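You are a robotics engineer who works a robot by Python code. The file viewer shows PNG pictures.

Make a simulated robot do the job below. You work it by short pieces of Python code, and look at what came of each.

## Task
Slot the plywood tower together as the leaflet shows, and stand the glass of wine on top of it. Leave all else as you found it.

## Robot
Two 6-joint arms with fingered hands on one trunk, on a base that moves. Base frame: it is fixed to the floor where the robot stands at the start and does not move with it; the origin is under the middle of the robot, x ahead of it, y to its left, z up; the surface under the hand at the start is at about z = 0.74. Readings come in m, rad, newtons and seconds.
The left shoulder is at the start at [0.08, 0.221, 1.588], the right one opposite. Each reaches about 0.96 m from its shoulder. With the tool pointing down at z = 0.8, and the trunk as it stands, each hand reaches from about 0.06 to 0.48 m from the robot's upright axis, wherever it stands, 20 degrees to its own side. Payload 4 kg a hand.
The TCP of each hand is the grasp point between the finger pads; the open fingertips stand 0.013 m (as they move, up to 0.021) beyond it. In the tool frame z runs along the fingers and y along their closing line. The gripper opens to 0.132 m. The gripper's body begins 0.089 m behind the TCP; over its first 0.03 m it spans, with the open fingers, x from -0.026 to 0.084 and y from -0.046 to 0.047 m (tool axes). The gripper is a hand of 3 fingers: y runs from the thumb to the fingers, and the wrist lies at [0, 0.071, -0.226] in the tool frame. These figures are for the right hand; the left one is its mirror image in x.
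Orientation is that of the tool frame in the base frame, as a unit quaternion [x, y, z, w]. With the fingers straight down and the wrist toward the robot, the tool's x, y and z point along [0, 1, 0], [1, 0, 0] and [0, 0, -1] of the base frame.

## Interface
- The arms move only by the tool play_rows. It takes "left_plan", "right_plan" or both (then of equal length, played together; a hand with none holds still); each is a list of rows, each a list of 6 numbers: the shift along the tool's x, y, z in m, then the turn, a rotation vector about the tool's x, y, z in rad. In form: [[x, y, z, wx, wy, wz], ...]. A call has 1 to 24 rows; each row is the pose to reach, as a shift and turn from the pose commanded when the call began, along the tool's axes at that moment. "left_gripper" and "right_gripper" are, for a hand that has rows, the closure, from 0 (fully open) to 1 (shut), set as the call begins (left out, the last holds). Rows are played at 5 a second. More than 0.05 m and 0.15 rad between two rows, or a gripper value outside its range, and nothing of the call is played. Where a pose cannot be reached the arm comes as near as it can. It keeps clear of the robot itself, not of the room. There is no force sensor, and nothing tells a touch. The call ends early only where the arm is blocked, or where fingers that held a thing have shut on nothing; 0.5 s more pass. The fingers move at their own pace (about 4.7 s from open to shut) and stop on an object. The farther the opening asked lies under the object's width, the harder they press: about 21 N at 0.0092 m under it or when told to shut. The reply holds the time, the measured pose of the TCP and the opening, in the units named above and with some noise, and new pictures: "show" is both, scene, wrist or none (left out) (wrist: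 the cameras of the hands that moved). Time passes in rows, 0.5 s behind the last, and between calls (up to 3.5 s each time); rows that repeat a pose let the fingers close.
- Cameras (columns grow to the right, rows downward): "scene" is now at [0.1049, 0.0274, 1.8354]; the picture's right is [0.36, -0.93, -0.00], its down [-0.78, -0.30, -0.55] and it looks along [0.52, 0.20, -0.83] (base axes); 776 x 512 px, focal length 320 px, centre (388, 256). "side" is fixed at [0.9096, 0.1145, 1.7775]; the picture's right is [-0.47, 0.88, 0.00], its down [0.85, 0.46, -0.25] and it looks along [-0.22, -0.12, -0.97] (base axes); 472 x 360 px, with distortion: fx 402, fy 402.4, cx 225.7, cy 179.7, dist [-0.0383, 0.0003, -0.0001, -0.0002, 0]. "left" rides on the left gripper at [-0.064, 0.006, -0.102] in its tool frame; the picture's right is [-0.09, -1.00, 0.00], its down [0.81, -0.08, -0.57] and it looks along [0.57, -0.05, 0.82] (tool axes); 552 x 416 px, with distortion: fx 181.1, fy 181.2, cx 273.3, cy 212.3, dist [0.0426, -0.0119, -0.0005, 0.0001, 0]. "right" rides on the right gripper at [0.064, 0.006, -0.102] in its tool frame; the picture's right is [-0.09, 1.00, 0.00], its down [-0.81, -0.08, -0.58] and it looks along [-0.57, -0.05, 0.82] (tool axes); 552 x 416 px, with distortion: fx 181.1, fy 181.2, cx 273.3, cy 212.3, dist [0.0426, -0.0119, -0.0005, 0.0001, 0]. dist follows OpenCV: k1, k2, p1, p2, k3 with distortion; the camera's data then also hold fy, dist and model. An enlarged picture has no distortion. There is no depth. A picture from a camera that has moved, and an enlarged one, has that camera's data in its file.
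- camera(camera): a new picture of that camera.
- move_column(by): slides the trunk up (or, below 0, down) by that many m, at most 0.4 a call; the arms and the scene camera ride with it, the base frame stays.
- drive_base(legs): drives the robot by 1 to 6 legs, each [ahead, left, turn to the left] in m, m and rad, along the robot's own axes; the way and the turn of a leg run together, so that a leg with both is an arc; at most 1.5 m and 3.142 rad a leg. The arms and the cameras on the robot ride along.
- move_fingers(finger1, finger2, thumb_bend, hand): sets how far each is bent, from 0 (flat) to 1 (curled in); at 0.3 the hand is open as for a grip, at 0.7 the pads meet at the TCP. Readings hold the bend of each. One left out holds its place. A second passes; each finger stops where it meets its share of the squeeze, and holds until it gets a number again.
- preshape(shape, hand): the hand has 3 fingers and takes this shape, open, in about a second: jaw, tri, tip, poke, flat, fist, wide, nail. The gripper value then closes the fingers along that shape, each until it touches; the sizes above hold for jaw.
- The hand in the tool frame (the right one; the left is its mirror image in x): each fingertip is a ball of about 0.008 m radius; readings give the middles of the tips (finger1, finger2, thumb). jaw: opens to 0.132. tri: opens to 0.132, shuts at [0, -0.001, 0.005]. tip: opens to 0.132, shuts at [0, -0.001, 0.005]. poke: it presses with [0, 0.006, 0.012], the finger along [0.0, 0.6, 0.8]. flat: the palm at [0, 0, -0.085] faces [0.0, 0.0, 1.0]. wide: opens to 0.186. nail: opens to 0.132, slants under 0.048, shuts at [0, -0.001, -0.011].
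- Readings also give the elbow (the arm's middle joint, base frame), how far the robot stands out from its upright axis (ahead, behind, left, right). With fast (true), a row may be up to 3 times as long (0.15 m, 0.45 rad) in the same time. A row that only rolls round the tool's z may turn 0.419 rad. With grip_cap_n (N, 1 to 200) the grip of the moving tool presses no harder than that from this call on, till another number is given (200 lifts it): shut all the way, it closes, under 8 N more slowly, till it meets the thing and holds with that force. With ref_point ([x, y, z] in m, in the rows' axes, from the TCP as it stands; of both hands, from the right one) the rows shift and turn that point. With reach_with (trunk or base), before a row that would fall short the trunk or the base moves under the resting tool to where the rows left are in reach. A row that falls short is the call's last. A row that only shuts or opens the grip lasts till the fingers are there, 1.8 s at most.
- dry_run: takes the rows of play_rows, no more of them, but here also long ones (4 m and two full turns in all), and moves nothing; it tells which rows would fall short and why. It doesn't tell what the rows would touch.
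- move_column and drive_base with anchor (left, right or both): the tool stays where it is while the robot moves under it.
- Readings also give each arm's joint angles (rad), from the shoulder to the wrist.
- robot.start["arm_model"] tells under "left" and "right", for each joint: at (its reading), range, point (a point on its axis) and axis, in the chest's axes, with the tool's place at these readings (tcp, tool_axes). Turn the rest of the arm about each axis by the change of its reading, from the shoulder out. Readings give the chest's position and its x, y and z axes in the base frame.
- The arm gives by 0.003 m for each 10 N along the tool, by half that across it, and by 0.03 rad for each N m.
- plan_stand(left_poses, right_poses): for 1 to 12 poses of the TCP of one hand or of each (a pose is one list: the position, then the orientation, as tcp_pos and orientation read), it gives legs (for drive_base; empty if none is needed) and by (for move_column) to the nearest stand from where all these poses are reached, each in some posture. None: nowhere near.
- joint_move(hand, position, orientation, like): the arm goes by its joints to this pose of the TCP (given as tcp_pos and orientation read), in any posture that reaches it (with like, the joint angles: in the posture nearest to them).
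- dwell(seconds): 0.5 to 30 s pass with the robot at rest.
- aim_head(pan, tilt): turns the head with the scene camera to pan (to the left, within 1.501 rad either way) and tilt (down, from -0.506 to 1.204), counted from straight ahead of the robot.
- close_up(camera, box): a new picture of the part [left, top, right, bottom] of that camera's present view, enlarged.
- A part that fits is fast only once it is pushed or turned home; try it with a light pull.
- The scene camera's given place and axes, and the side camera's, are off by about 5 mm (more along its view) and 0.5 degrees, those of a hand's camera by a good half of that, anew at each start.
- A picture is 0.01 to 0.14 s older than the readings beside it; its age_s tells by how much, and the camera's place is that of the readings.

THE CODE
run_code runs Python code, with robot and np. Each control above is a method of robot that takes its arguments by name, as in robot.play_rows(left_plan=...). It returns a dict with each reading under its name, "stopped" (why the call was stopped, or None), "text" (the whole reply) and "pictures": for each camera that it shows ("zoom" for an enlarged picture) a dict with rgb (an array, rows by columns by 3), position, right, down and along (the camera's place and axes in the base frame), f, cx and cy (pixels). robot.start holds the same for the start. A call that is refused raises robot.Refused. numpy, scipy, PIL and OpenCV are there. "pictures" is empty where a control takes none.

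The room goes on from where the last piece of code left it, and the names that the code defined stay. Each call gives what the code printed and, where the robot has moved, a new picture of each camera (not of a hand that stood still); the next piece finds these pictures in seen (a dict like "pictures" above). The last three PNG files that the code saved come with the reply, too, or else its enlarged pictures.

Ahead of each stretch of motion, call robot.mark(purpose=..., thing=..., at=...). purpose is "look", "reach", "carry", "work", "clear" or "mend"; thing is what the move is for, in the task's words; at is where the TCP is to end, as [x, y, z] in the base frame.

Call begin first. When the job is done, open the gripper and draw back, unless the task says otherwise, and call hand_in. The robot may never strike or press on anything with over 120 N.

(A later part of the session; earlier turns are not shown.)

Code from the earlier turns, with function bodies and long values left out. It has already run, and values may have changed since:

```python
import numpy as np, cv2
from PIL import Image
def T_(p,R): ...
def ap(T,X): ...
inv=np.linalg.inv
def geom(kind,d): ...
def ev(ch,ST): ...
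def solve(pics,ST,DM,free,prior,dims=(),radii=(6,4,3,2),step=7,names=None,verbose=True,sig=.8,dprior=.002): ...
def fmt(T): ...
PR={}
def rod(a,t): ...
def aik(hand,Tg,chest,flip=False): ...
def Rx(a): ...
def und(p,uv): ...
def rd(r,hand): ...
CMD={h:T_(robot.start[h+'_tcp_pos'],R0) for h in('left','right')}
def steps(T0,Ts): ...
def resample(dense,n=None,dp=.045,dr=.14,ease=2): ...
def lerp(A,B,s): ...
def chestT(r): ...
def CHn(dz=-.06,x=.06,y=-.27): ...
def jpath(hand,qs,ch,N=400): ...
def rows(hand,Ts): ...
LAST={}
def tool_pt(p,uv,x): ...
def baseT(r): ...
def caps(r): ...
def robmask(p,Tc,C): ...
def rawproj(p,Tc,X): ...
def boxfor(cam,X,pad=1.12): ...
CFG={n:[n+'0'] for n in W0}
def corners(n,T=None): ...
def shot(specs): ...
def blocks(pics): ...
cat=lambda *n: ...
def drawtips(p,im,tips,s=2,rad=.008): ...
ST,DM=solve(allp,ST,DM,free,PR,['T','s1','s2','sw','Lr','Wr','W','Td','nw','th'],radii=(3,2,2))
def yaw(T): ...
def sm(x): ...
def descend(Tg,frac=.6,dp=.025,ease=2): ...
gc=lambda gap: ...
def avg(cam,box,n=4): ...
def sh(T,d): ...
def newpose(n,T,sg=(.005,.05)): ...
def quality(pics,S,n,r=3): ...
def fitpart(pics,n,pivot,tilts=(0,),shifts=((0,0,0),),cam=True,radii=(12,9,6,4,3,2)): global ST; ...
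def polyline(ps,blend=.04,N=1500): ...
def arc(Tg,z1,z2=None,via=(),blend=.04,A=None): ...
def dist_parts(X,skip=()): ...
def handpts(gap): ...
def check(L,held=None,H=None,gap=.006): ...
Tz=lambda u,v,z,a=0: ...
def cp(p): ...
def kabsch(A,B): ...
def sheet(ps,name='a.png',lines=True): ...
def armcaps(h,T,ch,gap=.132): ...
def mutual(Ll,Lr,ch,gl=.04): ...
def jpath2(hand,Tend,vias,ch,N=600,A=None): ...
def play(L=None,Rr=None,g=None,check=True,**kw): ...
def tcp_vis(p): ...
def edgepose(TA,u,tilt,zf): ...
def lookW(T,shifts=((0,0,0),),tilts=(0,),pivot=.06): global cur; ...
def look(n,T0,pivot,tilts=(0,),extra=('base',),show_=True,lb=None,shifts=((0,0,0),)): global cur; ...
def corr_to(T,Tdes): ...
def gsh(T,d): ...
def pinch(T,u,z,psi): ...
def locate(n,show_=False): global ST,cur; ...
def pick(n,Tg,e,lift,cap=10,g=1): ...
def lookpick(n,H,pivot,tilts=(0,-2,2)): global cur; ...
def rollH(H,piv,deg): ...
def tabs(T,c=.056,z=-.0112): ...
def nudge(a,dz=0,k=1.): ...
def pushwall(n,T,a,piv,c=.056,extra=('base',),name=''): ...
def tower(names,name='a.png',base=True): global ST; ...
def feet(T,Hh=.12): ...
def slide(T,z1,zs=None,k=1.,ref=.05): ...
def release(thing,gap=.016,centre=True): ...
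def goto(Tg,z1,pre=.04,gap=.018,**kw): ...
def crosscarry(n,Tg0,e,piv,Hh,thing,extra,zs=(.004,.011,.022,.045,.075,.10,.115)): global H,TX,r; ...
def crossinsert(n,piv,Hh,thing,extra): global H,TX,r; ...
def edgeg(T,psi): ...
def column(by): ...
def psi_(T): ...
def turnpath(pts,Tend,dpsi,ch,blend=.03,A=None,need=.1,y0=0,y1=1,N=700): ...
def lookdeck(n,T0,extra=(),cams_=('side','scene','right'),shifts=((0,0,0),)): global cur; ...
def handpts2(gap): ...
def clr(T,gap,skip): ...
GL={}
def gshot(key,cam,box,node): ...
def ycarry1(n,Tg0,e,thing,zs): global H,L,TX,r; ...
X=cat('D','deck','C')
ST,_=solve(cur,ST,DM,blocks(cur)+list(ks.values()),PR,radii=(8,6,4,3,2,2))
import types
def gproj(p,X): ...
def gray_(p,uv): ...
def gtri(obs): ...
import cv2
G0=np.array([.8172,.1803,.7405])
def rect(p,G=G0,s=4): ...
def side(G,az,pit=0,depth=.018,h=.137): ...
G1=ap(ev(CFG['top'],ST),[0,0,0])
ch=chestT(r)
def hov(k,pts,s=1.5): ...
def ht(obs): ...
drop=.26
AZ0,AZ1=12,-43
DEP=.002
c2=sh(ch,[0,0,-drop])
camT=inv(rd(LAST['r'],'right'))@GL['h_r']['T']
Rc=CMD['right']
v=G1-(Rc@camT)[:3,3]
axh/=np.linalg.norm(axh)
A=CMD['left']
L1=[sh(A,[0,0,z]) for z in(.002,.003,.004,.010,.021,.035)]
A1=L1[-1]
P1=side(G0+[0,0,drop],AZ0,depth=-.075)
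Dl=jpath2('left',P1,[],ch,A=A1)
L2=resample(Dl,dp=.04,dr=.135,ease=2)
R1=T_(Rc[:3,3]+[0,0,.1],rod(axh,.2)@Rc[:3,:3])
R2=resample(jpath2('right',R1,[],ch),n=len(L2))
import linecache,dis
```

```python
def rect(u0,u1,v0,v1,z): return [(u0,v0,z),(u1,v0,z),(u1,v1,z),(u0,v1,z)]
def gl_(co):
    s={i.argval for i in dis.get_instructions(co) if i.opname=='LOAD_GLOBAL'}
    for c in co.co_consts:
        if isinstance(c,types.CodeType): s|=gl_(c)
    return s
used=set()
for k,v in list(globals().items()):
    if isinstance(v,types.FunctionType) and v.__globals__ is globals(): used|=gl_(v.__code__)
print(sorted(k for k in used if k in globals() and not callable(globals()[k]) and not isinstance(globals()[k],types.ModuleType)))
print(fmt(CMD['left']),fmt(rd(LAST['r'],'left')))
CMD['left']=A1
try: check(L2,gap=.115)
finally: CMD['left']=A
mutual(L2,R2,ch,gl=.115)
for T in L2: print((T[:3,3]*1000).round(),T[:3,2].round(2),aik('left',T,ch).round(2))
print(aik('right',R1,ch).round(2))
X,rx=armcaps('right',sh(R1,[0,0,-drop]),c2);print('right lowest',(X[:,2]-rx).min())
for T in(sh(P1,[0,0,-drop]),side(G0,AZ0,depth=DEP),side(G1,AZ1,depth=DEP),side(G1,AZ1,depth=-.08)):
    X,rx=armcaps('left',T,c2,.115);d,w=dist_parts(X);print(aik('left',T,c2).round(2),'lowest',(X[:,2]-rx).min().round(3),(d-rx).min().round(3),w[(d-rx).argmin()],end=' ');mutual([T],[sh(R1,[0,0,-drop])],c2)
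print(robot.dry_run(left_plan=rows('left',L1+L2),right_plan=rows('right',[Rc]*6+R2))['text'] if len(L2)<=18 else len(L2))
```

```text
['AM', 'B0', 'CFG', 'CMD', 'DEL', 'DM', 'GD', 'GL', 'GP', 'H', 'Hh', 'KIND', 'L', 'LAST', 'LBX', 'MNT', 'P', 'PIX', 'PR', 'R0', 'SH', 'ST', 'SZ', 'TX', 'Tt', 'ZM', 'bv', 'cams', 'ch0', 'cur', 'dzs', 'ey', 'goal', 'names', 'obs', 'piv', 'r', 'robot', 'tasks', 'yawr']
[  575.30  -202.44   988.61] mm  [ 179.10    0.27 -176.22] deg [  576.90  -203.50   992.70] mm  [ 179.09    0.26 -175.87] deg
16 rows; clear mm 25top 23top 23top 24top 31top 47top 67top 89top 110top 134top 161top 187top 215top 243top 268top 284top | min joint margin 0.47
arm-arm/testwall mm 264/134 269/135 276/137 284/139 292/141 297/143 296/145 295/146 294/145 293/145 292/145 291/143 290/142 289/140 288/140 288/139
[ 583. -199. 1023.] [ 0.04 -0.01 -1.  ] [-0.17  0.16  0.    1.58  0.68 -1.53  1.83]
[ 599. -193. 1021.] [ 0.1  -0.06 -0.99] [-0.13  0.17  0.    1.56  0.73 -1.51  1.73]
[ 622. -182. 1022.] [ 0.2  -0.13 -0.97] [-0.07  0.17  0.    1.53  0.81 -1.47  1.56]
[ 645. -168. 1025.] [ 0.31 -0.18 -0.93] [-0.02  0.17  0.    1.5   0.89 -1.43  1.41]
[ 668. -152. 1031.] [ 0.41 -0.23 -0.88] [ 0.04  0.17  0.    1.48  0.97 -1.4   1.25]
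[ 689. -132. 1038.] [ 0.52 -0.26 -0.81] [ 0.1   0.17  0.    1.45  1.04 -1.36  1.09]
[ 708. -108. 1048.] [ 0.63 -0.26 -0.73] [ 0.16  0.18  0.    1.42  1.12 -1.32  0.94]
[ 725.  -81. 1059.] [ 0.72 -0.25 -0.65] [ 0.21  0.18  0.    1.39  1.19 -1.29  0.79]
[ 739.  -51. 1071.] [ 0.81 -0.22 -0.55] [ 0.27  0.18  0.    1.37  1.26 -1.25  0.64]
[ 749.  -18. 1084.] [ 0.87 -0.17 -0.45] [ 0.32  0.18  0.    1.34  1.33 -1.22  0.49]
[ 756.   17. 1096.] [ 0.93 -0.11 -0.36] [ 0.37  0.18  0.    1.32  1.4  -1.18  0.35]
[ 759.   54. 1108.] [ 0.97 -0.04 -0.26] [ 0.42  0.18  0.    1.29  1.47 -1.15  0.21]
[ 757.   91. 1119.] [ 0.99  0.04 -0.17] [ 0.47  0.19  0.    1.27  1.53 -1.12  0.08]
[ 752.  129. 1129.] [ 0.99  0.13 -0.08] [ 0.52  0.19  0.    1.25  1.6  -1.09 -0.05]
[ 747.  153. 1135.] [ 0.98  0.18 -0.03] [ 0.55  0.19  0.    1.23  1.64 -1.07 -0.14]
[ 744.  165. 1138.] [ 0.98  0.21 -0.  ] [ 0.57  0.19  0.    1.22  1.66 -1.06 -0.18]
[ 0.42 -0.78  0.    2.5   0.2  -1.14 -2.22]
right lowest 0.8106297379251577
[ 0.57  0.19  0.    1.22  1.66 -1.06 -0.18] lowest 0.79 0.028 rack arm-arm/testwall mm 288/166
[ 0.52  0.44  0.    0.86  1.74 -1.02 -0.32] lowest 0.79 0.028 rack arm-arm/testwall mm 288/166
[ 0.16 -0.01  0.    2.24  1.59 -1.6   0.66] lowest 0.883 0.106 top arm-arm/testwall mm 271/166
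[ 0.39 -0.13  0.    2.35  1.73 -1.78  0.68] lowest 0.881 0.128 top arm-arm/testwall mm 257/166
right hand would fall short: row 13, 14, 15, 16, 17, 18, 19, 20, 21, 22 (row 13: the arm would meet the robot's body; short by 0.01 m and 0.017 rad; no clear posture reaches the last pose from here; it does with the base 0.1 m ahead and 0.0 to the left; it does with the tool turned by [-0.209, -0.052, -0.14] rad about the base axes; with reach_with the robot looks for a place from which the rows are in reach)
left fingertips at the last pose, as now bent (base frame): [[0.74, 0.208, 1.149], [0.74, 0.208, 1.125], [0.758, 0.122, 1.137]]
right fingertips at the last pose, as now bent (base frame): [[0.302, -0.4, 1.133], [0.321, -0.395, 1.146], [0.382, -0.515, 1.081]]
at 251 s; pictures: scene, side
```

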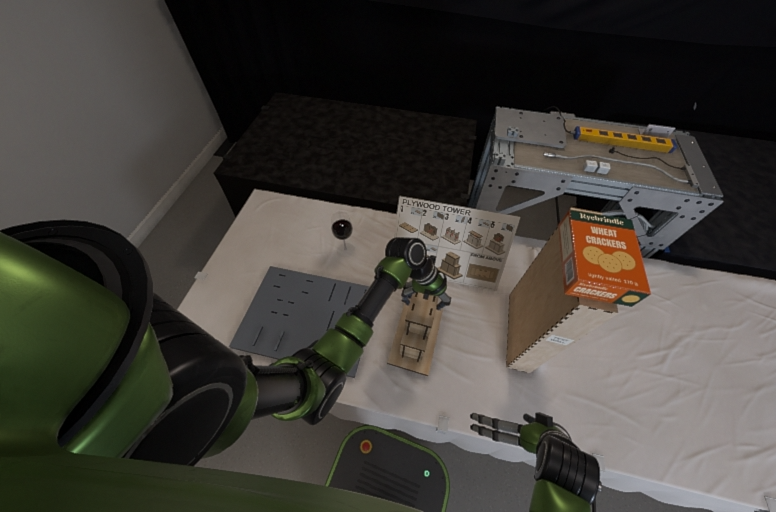

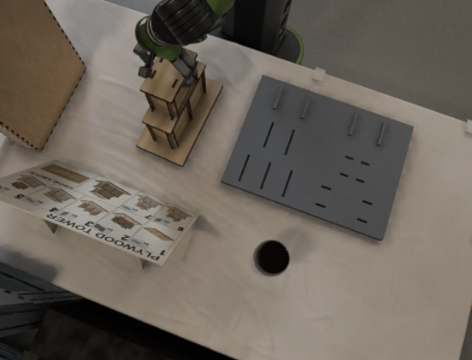

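```python
def dr(h,Ts):
    t=robot.dry_run(**{h+'_plan':rows(h,Ts)})['text'];return t.split('\n')[0][:150]
for d,pit in(((0,0,.1),0),((0,0,.08),0),((0,0,.06),0),((.03,0,.09),0),((.05,0,.1),.1),((.06,0,.1),.2),((.06,0,.12),.3),((.04,0,.1),.3),((0.02,0,.1),.35),((.07,0,.1),0)):
    T=T_(Rc[:3,3]+d,rod(axh,pit)@Rc[:3,:3]);print(d,pit,aik('right',T,ch).round(2),dr('right',[lerp(Rc,T,s) for s in(.25,.5,.75,1)]))
up=lambda T:sh(T,[0,0,drop])
print(dr('left',[A1,L2[4],L2[9],P1,up(side(G0,AZ0,depth=DEP)),up(side(G0+[0,0,.1],AZ0,depth=DEP)),up(side((G0+G1)/2+[0,0,.15],-15,depth=DEP)),up(side(G1+[0,0,.04],AZ1,depth=DEP)),up(side(G1,AZ1,depth=DEP)),up(side(G1,AZ1,depth=-.04)),up(side(G1,AZ1,depth=-.08))]))
```

```text
(0, 0, 0.1) 0 [ 0.12 -0.7   0.    2.54 -0.13 -1.35 -1.94] every row is in reach
(0, 0, 0.08) 0 [ 0.12 -0.71  0.    2.48 -0.13 -1.29 -1.93] every row is in reach
(0, 0, 0.06) 0 [ 0.12 -0.71  0.    2.43 -0.13 -1.22 -1.92] every row is in reach
(0.03, 0, 0.09) 0 [ 0.09 -0.6   0.    2.47 -0.14 -1.38 -1.92] every row is in reach
(0.05, 0, 0.1) 0.1 [ 0.18 -0.58  0.    2.45 -0.02 -1.33 -1.98] every row is in reach
(0.06, 0, 0.1) 0.2 [ 0.27 -0.59  0.    2.42  0.1  -1.23 -2.05] right hand would fall short: row 4 (row 4: the arm would meet the robot's body; short by 0.03 m and 0.052 rad; no clear posture reaches the last pose 
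(0.06, 0, 0.12) 0.3 [ 0.38 -0.61  0.    2.45  0.25 -1.21 -2.13] right hand would fall short: row 2, 3, 4 (row 2: the arm would meet the robot's body; short by 0.021 m and 0.052 rad; no clear posture reaches the las
(0.04, 0, 0.1) 0.3 [ 0.43 -0.68  0.    2.42  0.29 -1.13 -2.22] right hand would fall short: row 2, 3, 4 (row 2: the arm would meet the robot's body; short by 0.021 m and 0.052 rad; no clear posture reaches the las
(0.02, 0, 0.1) 0.35 [ 0.57 -0.75  0.    2.42  0.44 -1.1  -2.39] right hand would fall short: row 2, 3, 4 (row 2: the arm would meet the robot's body; short by 0.028 m and 0.087 rad; no clear posture reaches the las
(0.07, 0, 0.1) 0 [ 0.07 -0.46  0.    2.42 -0.14 -1.47 -1.92] every row is in reach
every row is in reach
at 251 s; pictures: scene, side
```

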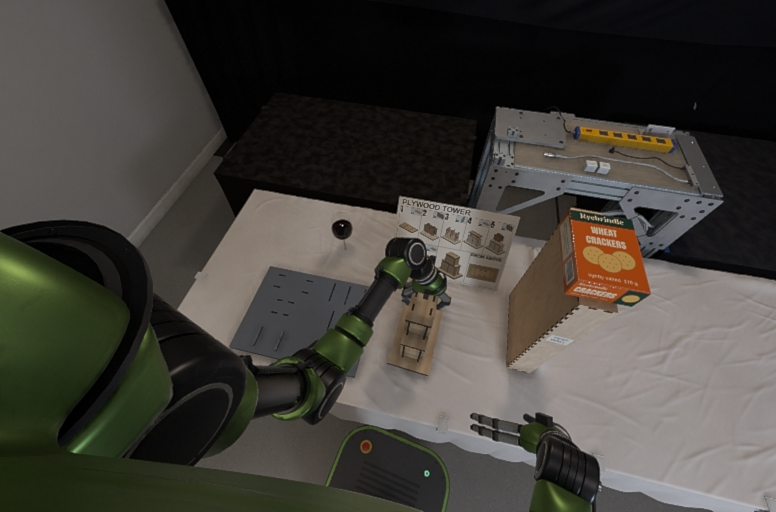

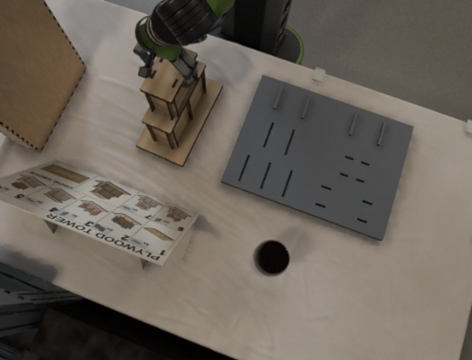

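```python
A=CMD['left'];L1=[sh(A,[0,0,z]) for z in(.002,.003,.004,.011,.025,.042)];A1=L1[-1]
L2=resample(jpath2('left',P1,[],ch,A=A1),dp=.04,dr=.135,ease=2)
R1=T_(Rc[:3,3]+[.035,0,.11],rod(axh,.06)@Rc[:3,:3]);R2=resample([lerp(Rc,R1,s) for s in np.linspace(0,1,400)],n=len(L2))
mutual(L2,R2,ch,gl=.115);print(aik('right',R1,ch).round(2))
t=robot.dry_run(left_plan=rows('left',L1+L2),right_plan=rows('right',[Rc]*6+R2))['text'];assert 'fall short' not in t,t
robot.mark(purpose='clear',thing='top plate',at=A1[:3,3].tolist())
r=play(L1,g=gc(.112))
robot.mark(purpose='reach',thing='glass of wine',at=side(G0,AZ0,depth=DEP)[:3,3].tolist())
r=play(L2,R2)
CFG['top']=['top_94']
ks={n:newpose(n,ev(CFG[n],ST),[.001,.001,.002,.01,.01,.01]) for n in('top','deck','Y1','Y2')}
X=cat('base','top');cur=shot([('side',cat('deck','top')),('side',X),('scene',X),('right',X)])
ST,_=solve(cur,ST,DM,blocks(cur)+list(ks.values()),PR,radii=(8,6,4,3,2,2))
for n,k in ks.items(): print(k,fmt(inv(ST['base0'])@ST[k]))
sheet(cur)
```

```text
arm-arm/testwall mm 263/133 270/132 276/130 284/128 291/126 299/124 301/123 301/121 301/117 301/113 301/110 301/105 301/100 301/96 301/93 301/92
[ 0.15 -0.6   0.    2.51 -0.06 -1.38 -1.96]
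t 252.5 left gap 0.1126 err [2.5 0.4 1.3] [0.  2.1 6.1] trunk 0.0 tips [[64.9, 6.5], [63.9, 6.7], [-64.5, 4.9]]
t 256.8 left gap 0.1126 err [ 1.4 -0.2 -0.4] [-2.7 -1.7  3. ] trunk 0.0 tips [[64.9, 6.5], [63.9, 6.7], [-64.5, 4.9]]
t 256.8 right gap 0.1314 err [ 0.   0.7 -0.9] [-6.7  2.   0.3] trunk 0.0 tips [[73.8, 4.9], [74.3, 4.5], [-74.7, 4.2]]
n 2323 med 0.121 inl 0.95
top_95 [    0.81     0.24   233.84] mm  [  -0.04    0.05 -179.93] deg
deck_95 [    0.01     0.14   131.93] mm  [  -0.04   -0.00 -179.97] deg
Y1_95 [  -52.30    -0.12   131.83] mm  [  -0.01    0.02  -89.96] deg
Y2_95 [   53.19    -0.26   131.63] mm  [   0.06    0.10  -89.85] deg
at 257 s; pictures: scene, right, left, side, a.png
```

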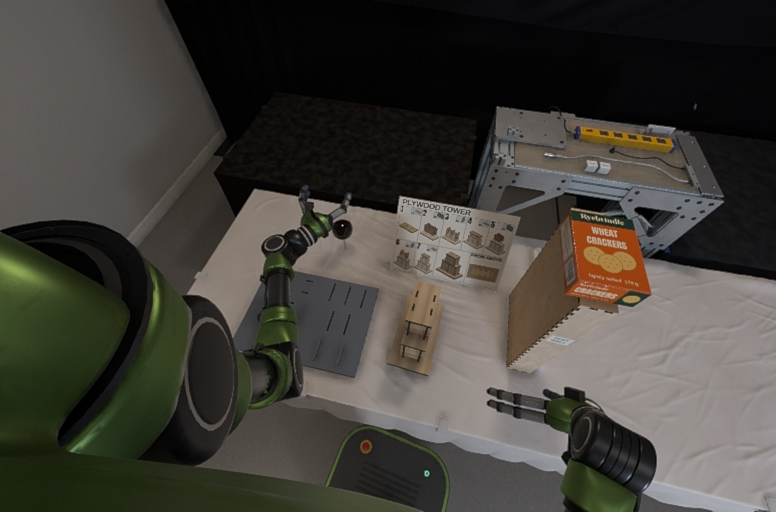

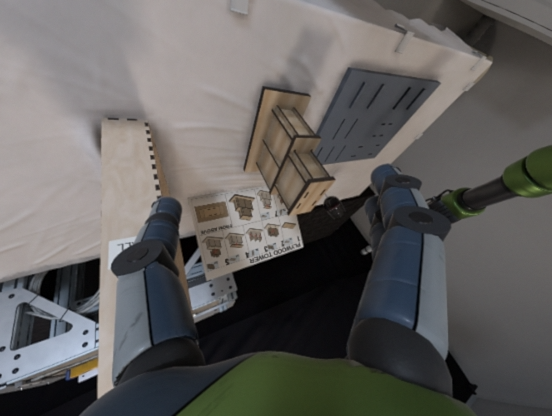

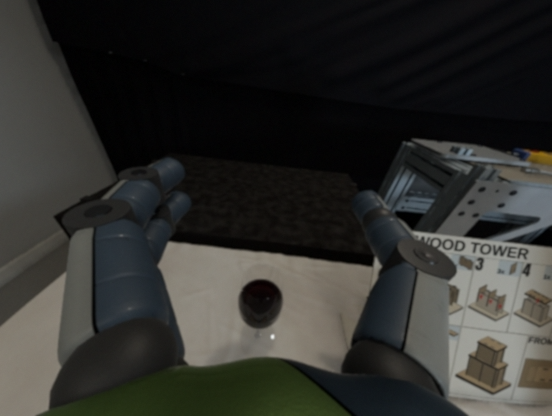

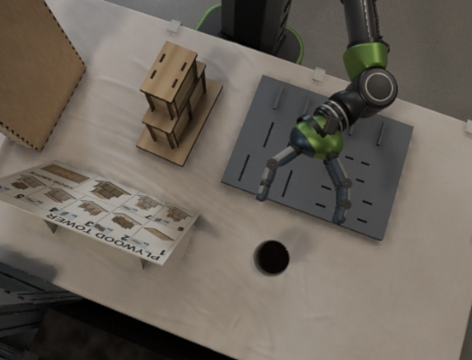

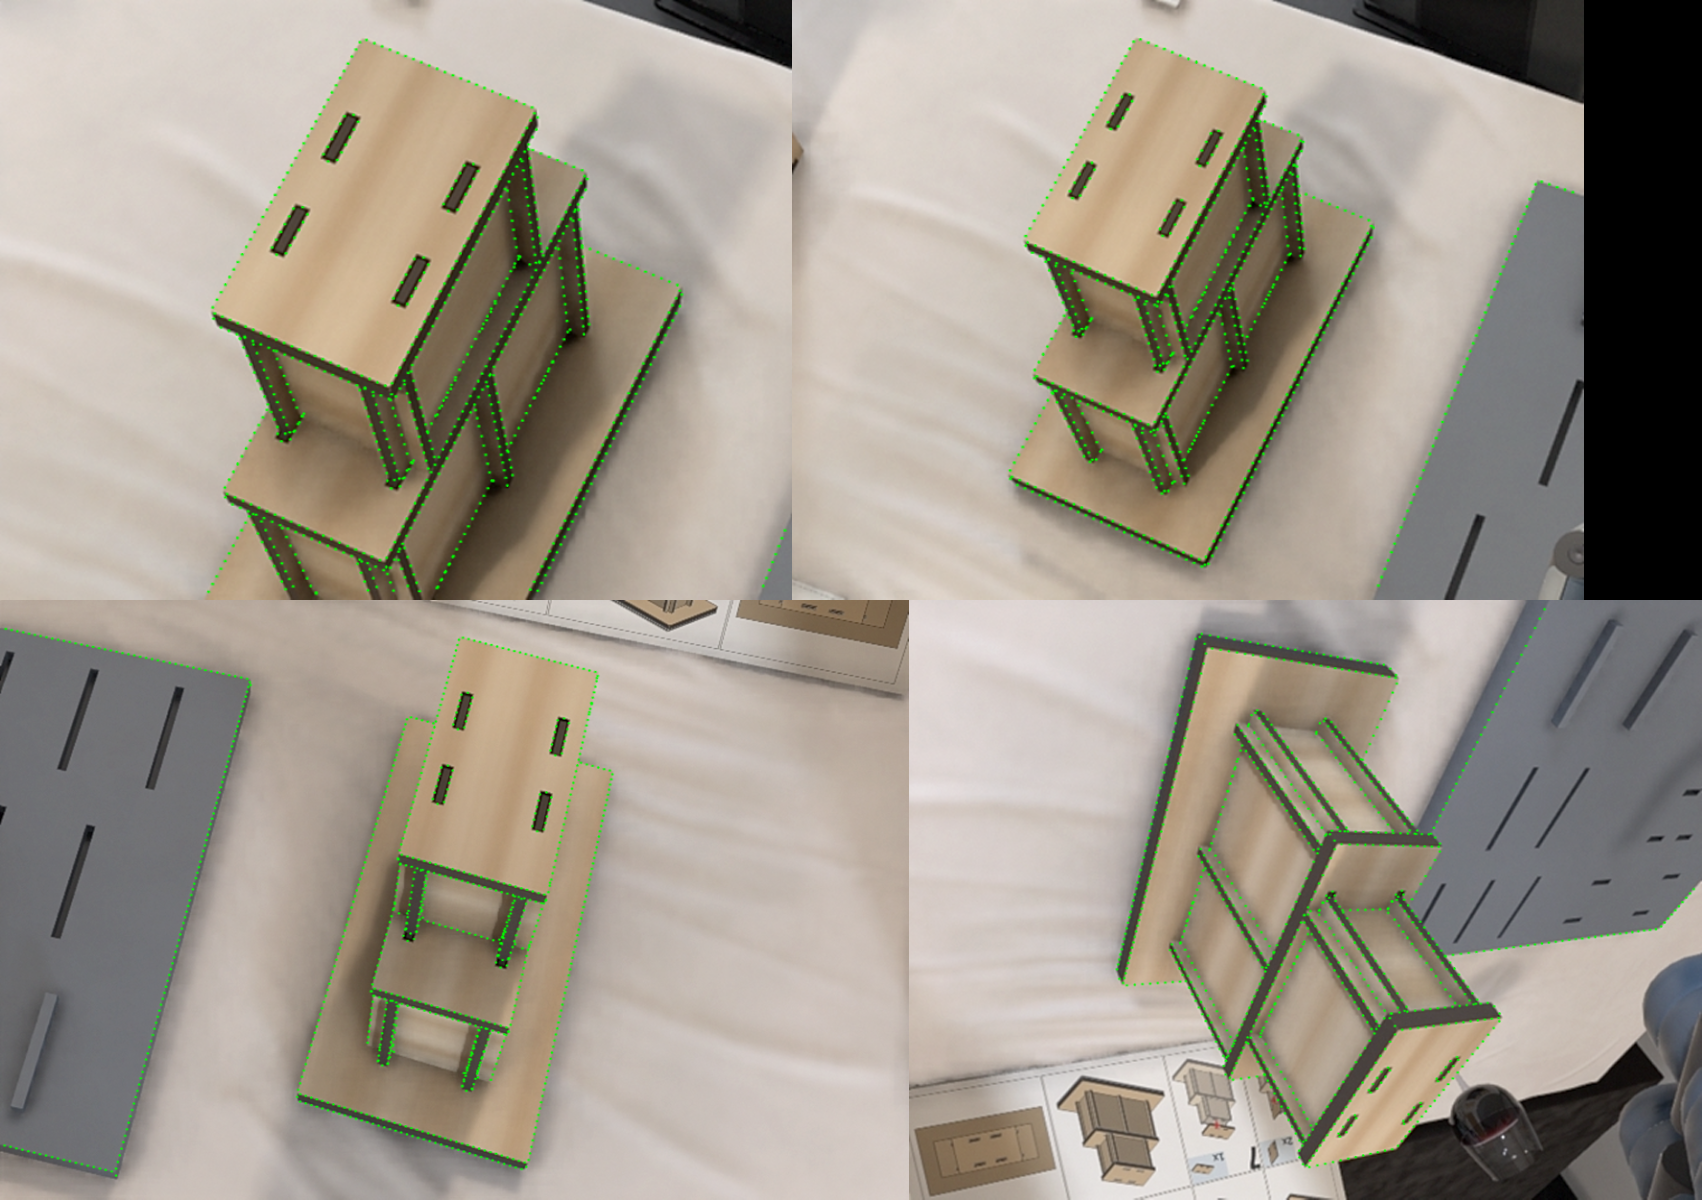

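```python
r=column(-drop);ch=chestT(r);print(r['trunk travel left (down, up)'],r['left_elbow'],r['right_tcp_pos'],r['chest axes'])
PROF=np.array([(0,37),(2,37),(8,6.5),(20,3.5),(80,3.5),(95,6.5),(100,19),(105,26.5),(110,31.5),(120,37),(130,39.7),(140,40.3),(149,40),(170,38),(190,34.5),(205,31.5)])/1000
def gov(p,Tg_,w=828,gam=.6,rings=((0.001,.037),(.008,.0065),(.149,.039),(.205,.0315))):
    m=np.clip((p['rgb']/255.)**gam*300,0,255).astype('uint8');s=w/m.shape[1];m=cv2.resize(m,None,fx=s,fy=s,interpolation=cv2.INTER_CUBIC)
    th=np.linspace(0,2*np.pi,28,endpoint=False);X=[np.c_[rr*np.cos(th),rr*np.sin(th),0*th+z][::(1 if rr>.01 else 4)] for z,rr in rings]+[np.c_[np.zeros((8,2)),np.linspace(.015,.085,8)]]
    for u in gproj(p,ap(Tg_,np.vstack(X))): cv2.circle(m,tuple((u*s-.5).round().astype(int).tolist()),1,(0,255,0),-1)
    return Image.fromarray(m)
def gpts(Tg_): return ap(Tg_,[[x,y,z] for x in(-.04,.04) for y in(-.04,.04) for z in(0,.205)])
def gsheet(ps,Tg_,name='a.png'):
    W=Image.new('RGB',(1656,624*((len(ps)+1)//2)))
    for i,p in enumerate(ps): p['T']=ev(p['chain'],ST);W.paste(gov(p,Tg_),(i%2*828,i//2*624))
    W.save(name)
TG0=T_(G0,np.eye(3))
cur=shot([('left',[130,80,410,291]),('scene',gpts(TG0)),('side',np.vstack([gpts(TG0),ap(CMD['left'],r['left_fingertips'])])),('right',gpts(TG0)),('scene',cat('rack')),('scene',cat('base','top')),('right',cat('base','top'))])
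ST,_=solve(cur[1:],ST,DM,blocks(cur[1:]),PR,radii=(10,8,6,4,3,2,2))
for k in blocks(cur): print(k,fmt(ST[k]))
gsheet(cur[:4],TG0)
```

```text
left None [ 1.  -0.5  1.2]
right None [-0.4  0.7  0.1]
[-0.58, 0.26] [0.2278, 0.007, 0.9674] [0.3796, -0.4582, 0.8645] [[1.0, -0.004, -0.0013], [0.004, 1.0, -0.0006], [0.0013, 0.0006, 1.0]]
n 1577 med 0.124 inl 0.93
n96left [    0.00     0.00     0.00] mm  [   0.00    0.00    0.00] deg
n96right [    1.12     0.94     0.60] mm  [  -0.15    0.01    0.02] deg
n96scene [   -0.10    -0.21    -0.27] mm  [  -0.01    0.03    0.02] deg
at 260 s; pictures: scene, right, left, side, a.png
```

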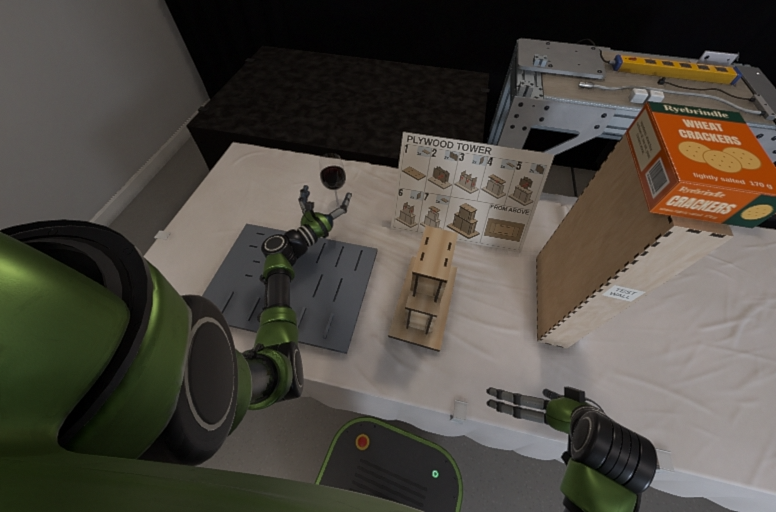

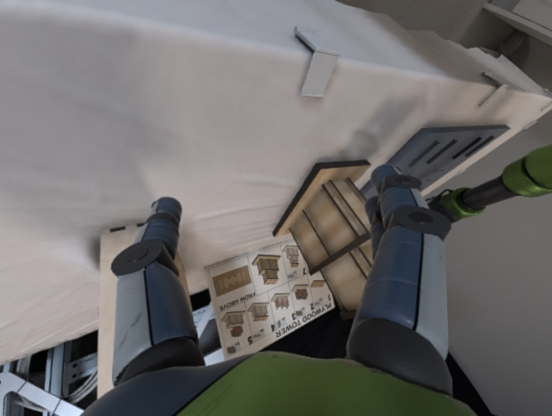

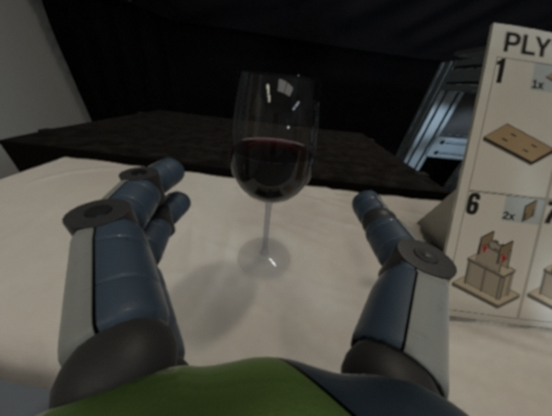

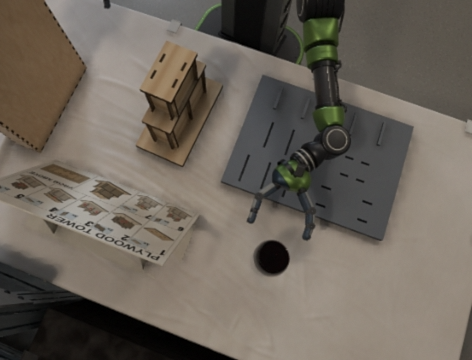

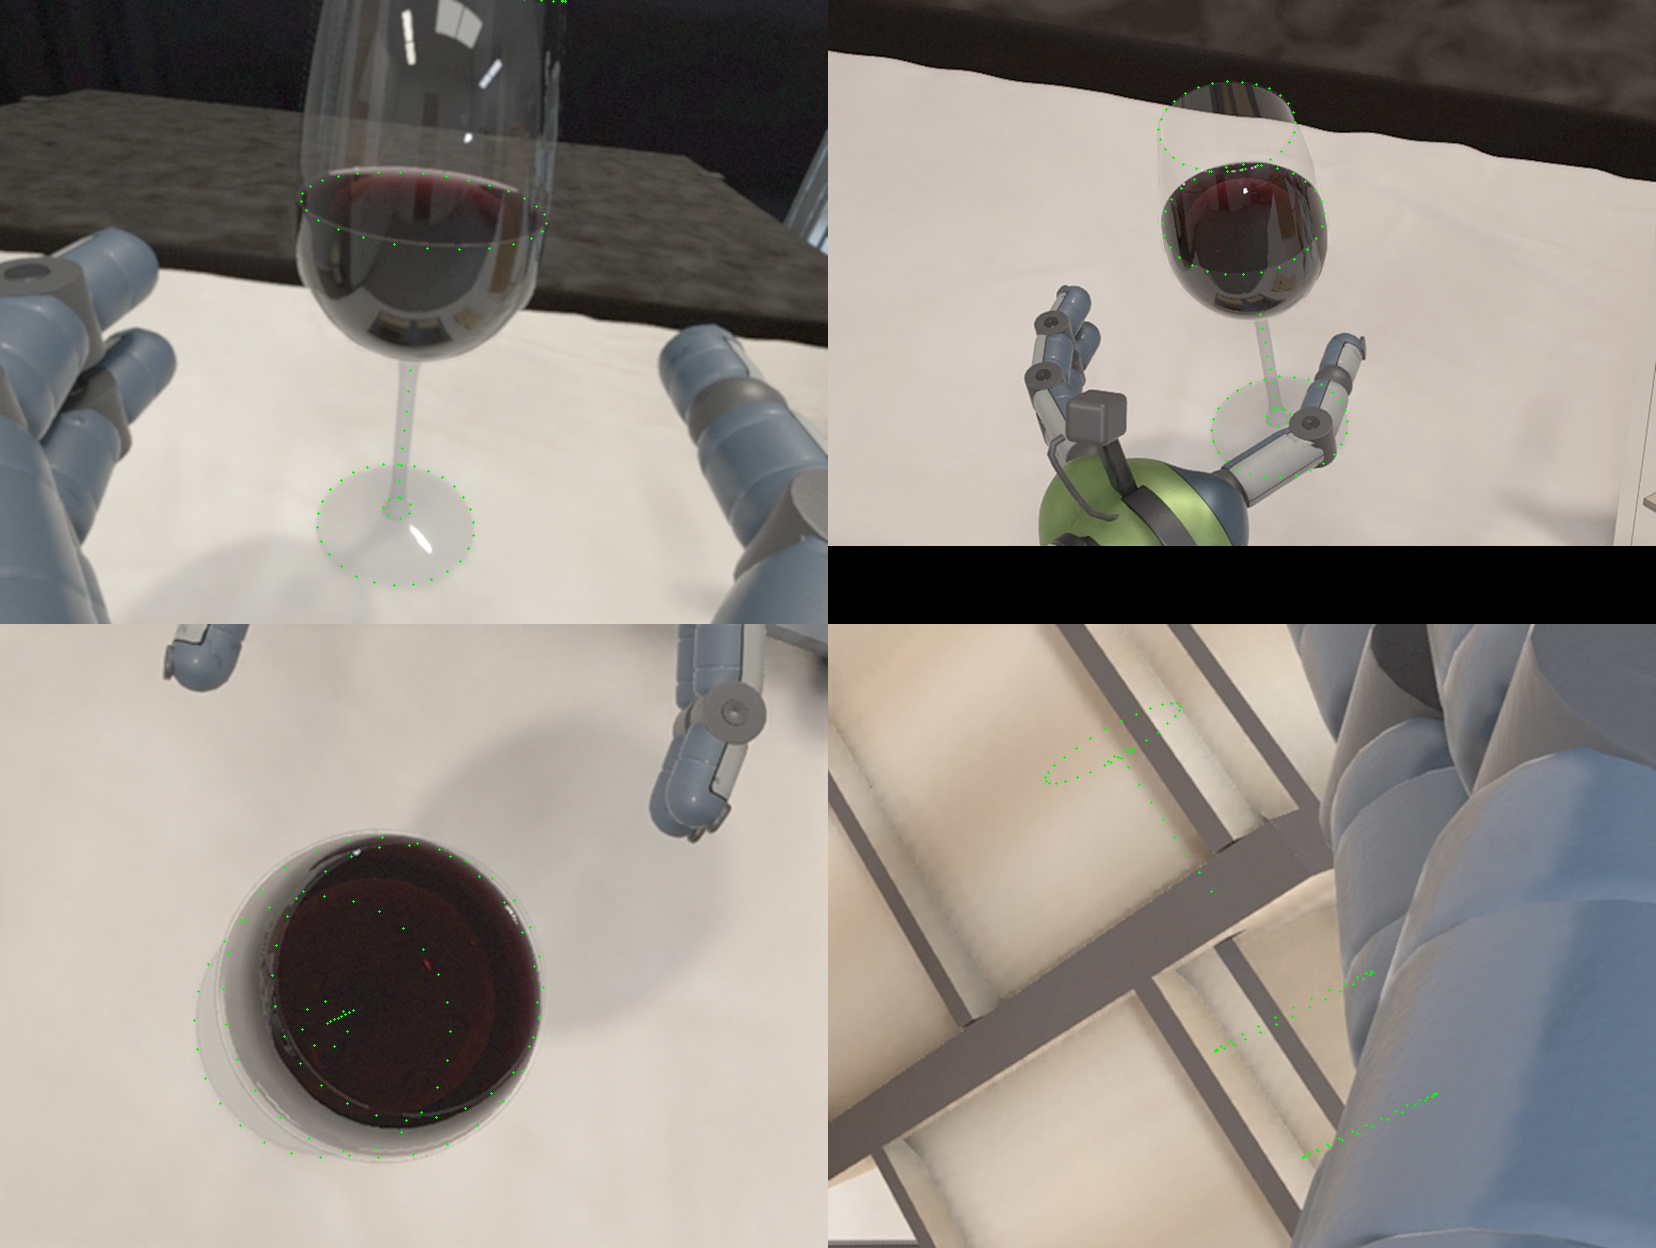

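```python
Tg=sh(side(G0,AZ0,depth=DEP),[-.0005,.0006,0]);A=CMD['left']
L=resample([lerp(A,Tg,s) for s in np.linspace(0,1,500)],dp=.02)
r=play(L)
def glook(Tg_,more=()):
    global cur,ST
    r=LAST['r'];Xt=np.vstack([gpts(Tg_),ap(CMD['left'],r['left_fingertips'])])
    cur=shot([('left',[60,20,500,352]),('left',[170,215,360,358]),('scene',Xt),('side',Xt),('scene',cat('rack')),('scene',cat('base','top'))]+list(more))
    ST,_=solve(cur[4:],ST,DM,blocks(cur[4:]),PR,radii=(8,6,4,3,2,2));gsheet(cur[:4],Tg_)
glook(TG0)
print(fmt(inv(rd(r,'left'))@TG0))
```

```text
t 261.9 left gap 0.1126 err [-1.2  0.7  0.6] [-1.3 -1.6 -1.2] trunk 0.26 tips [[64.9, 6.5], [63.9, 6.7], [-64.5, 4.9]]
n 763 med 0.084 inl 0.95
[  137.60    -1.39    -0.82] mm  [  89.65  -78.07  -89.57] deg
at 262 s; pictures: scene, left, side, a.png
```

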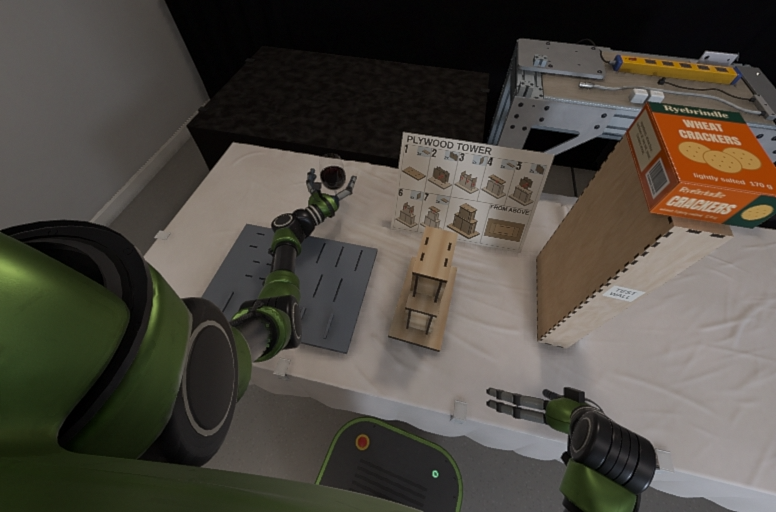

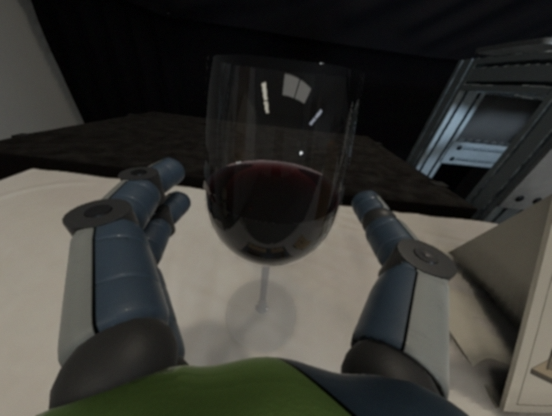

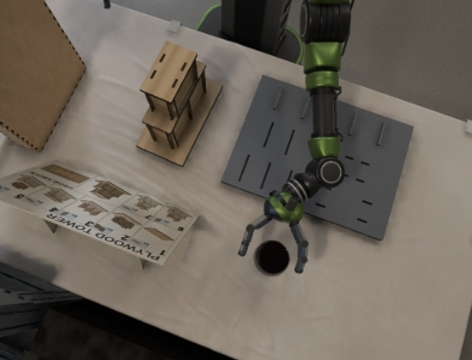

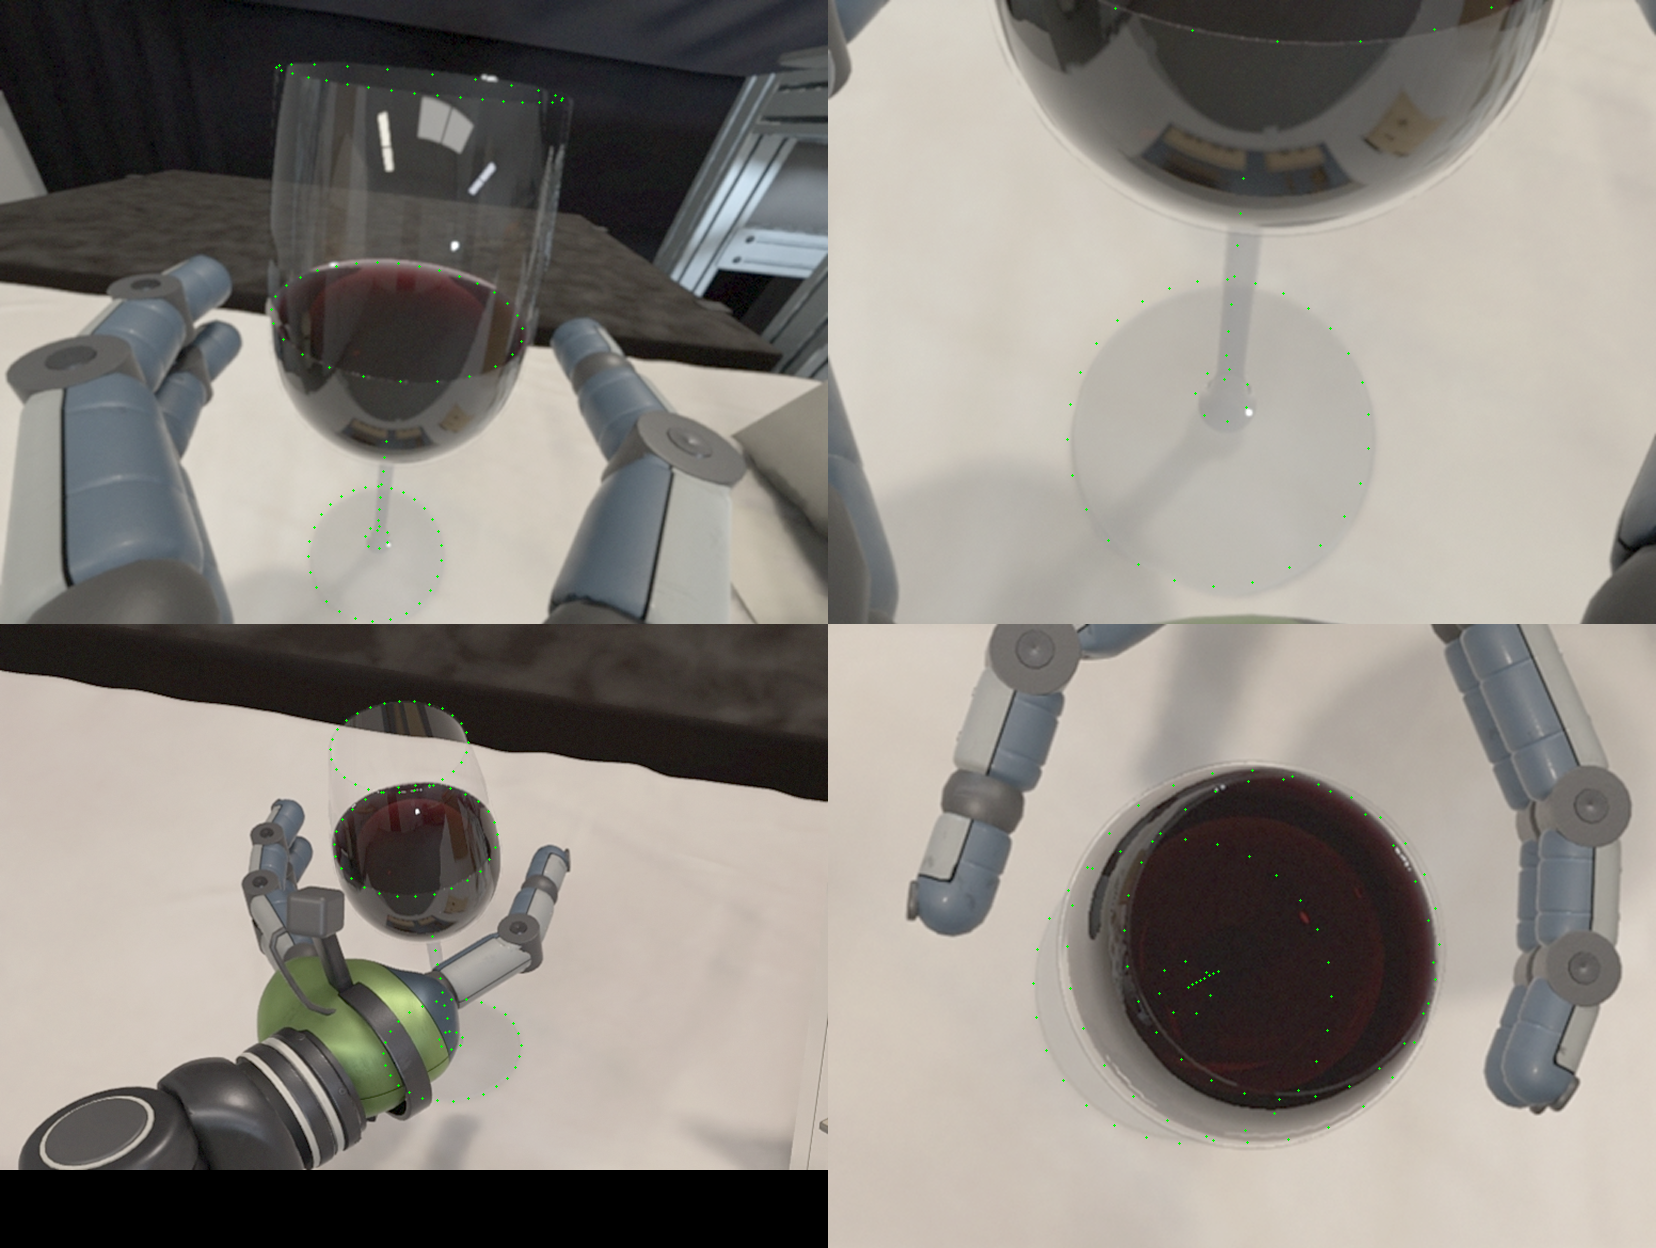

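```python
pre=cur
r=play([CMD['left']]*3,g=gc(.064),grip_cap_n=14)
glook(TG0)
```

```text
t 263.5 left gap 0.0719 err [ 0.7 -1.6  0.9] [-4.1 -1.8 -1.2] trunk 0.26 tips [[45.8, 5.6], [44.6, 5.4], [-44.0, 5.0]]
n 763 med 0.086 inl 0.95
at 264 s; pictures: scene, left, side, a.png
```

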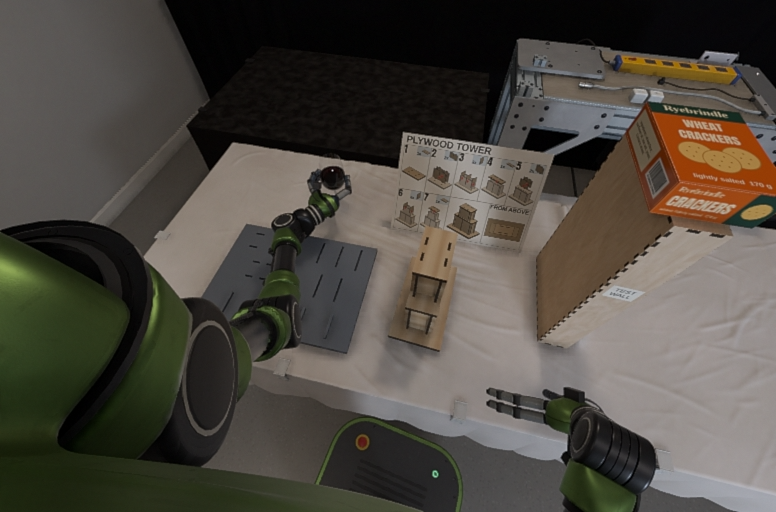

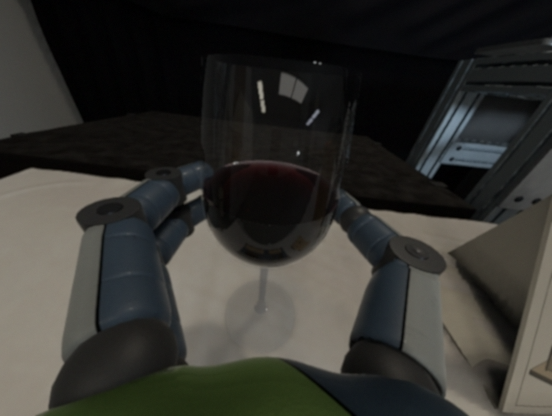

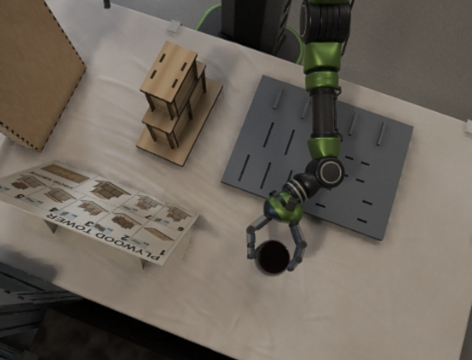

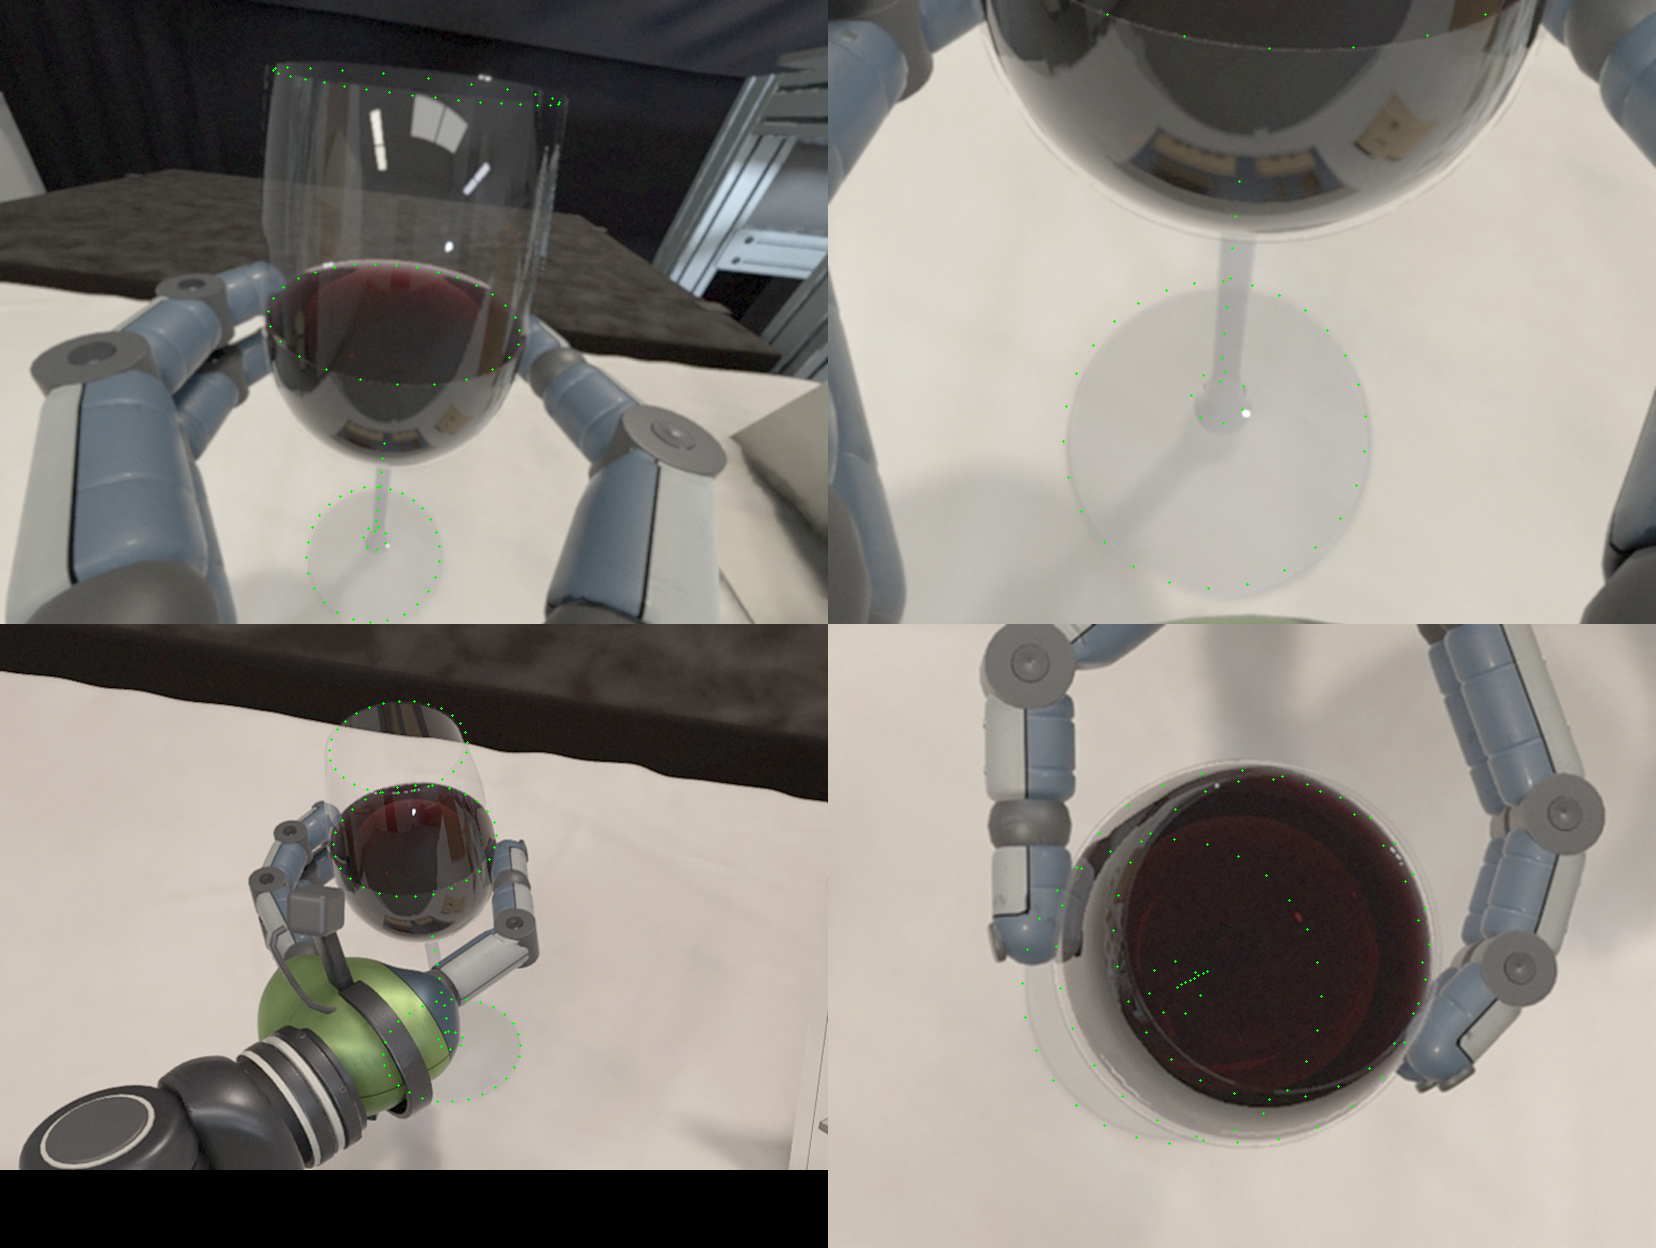

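```python
held0=cur;A=CMD['left'];G1=ap(ev(CFG['top'],ST),[0,0,0])
robot.mark(purpose='carry',thing='glass of wine',at=side(G1,AZ1,depth=DEP)[:3,3].tolist())
r=play([sh(A,[0,0,z]) for z in(.001,.003,.006,.010,.0135,.015)],g=gc(.058))
glook(sh(TG0,[0,0,.014]))
```

```text
t 265.1 left gap 0.0718 err [ 0.5 -0.   0.2] [-2.8 -0.3  0.3] trunk 0.26 tips [[45.8, 5.6], [44.6, 5.4], [-44.0, 5.0]]
n 765 med 0.087 inl 0.96
at 265 s; pictures: scene, left, side, a.png
```

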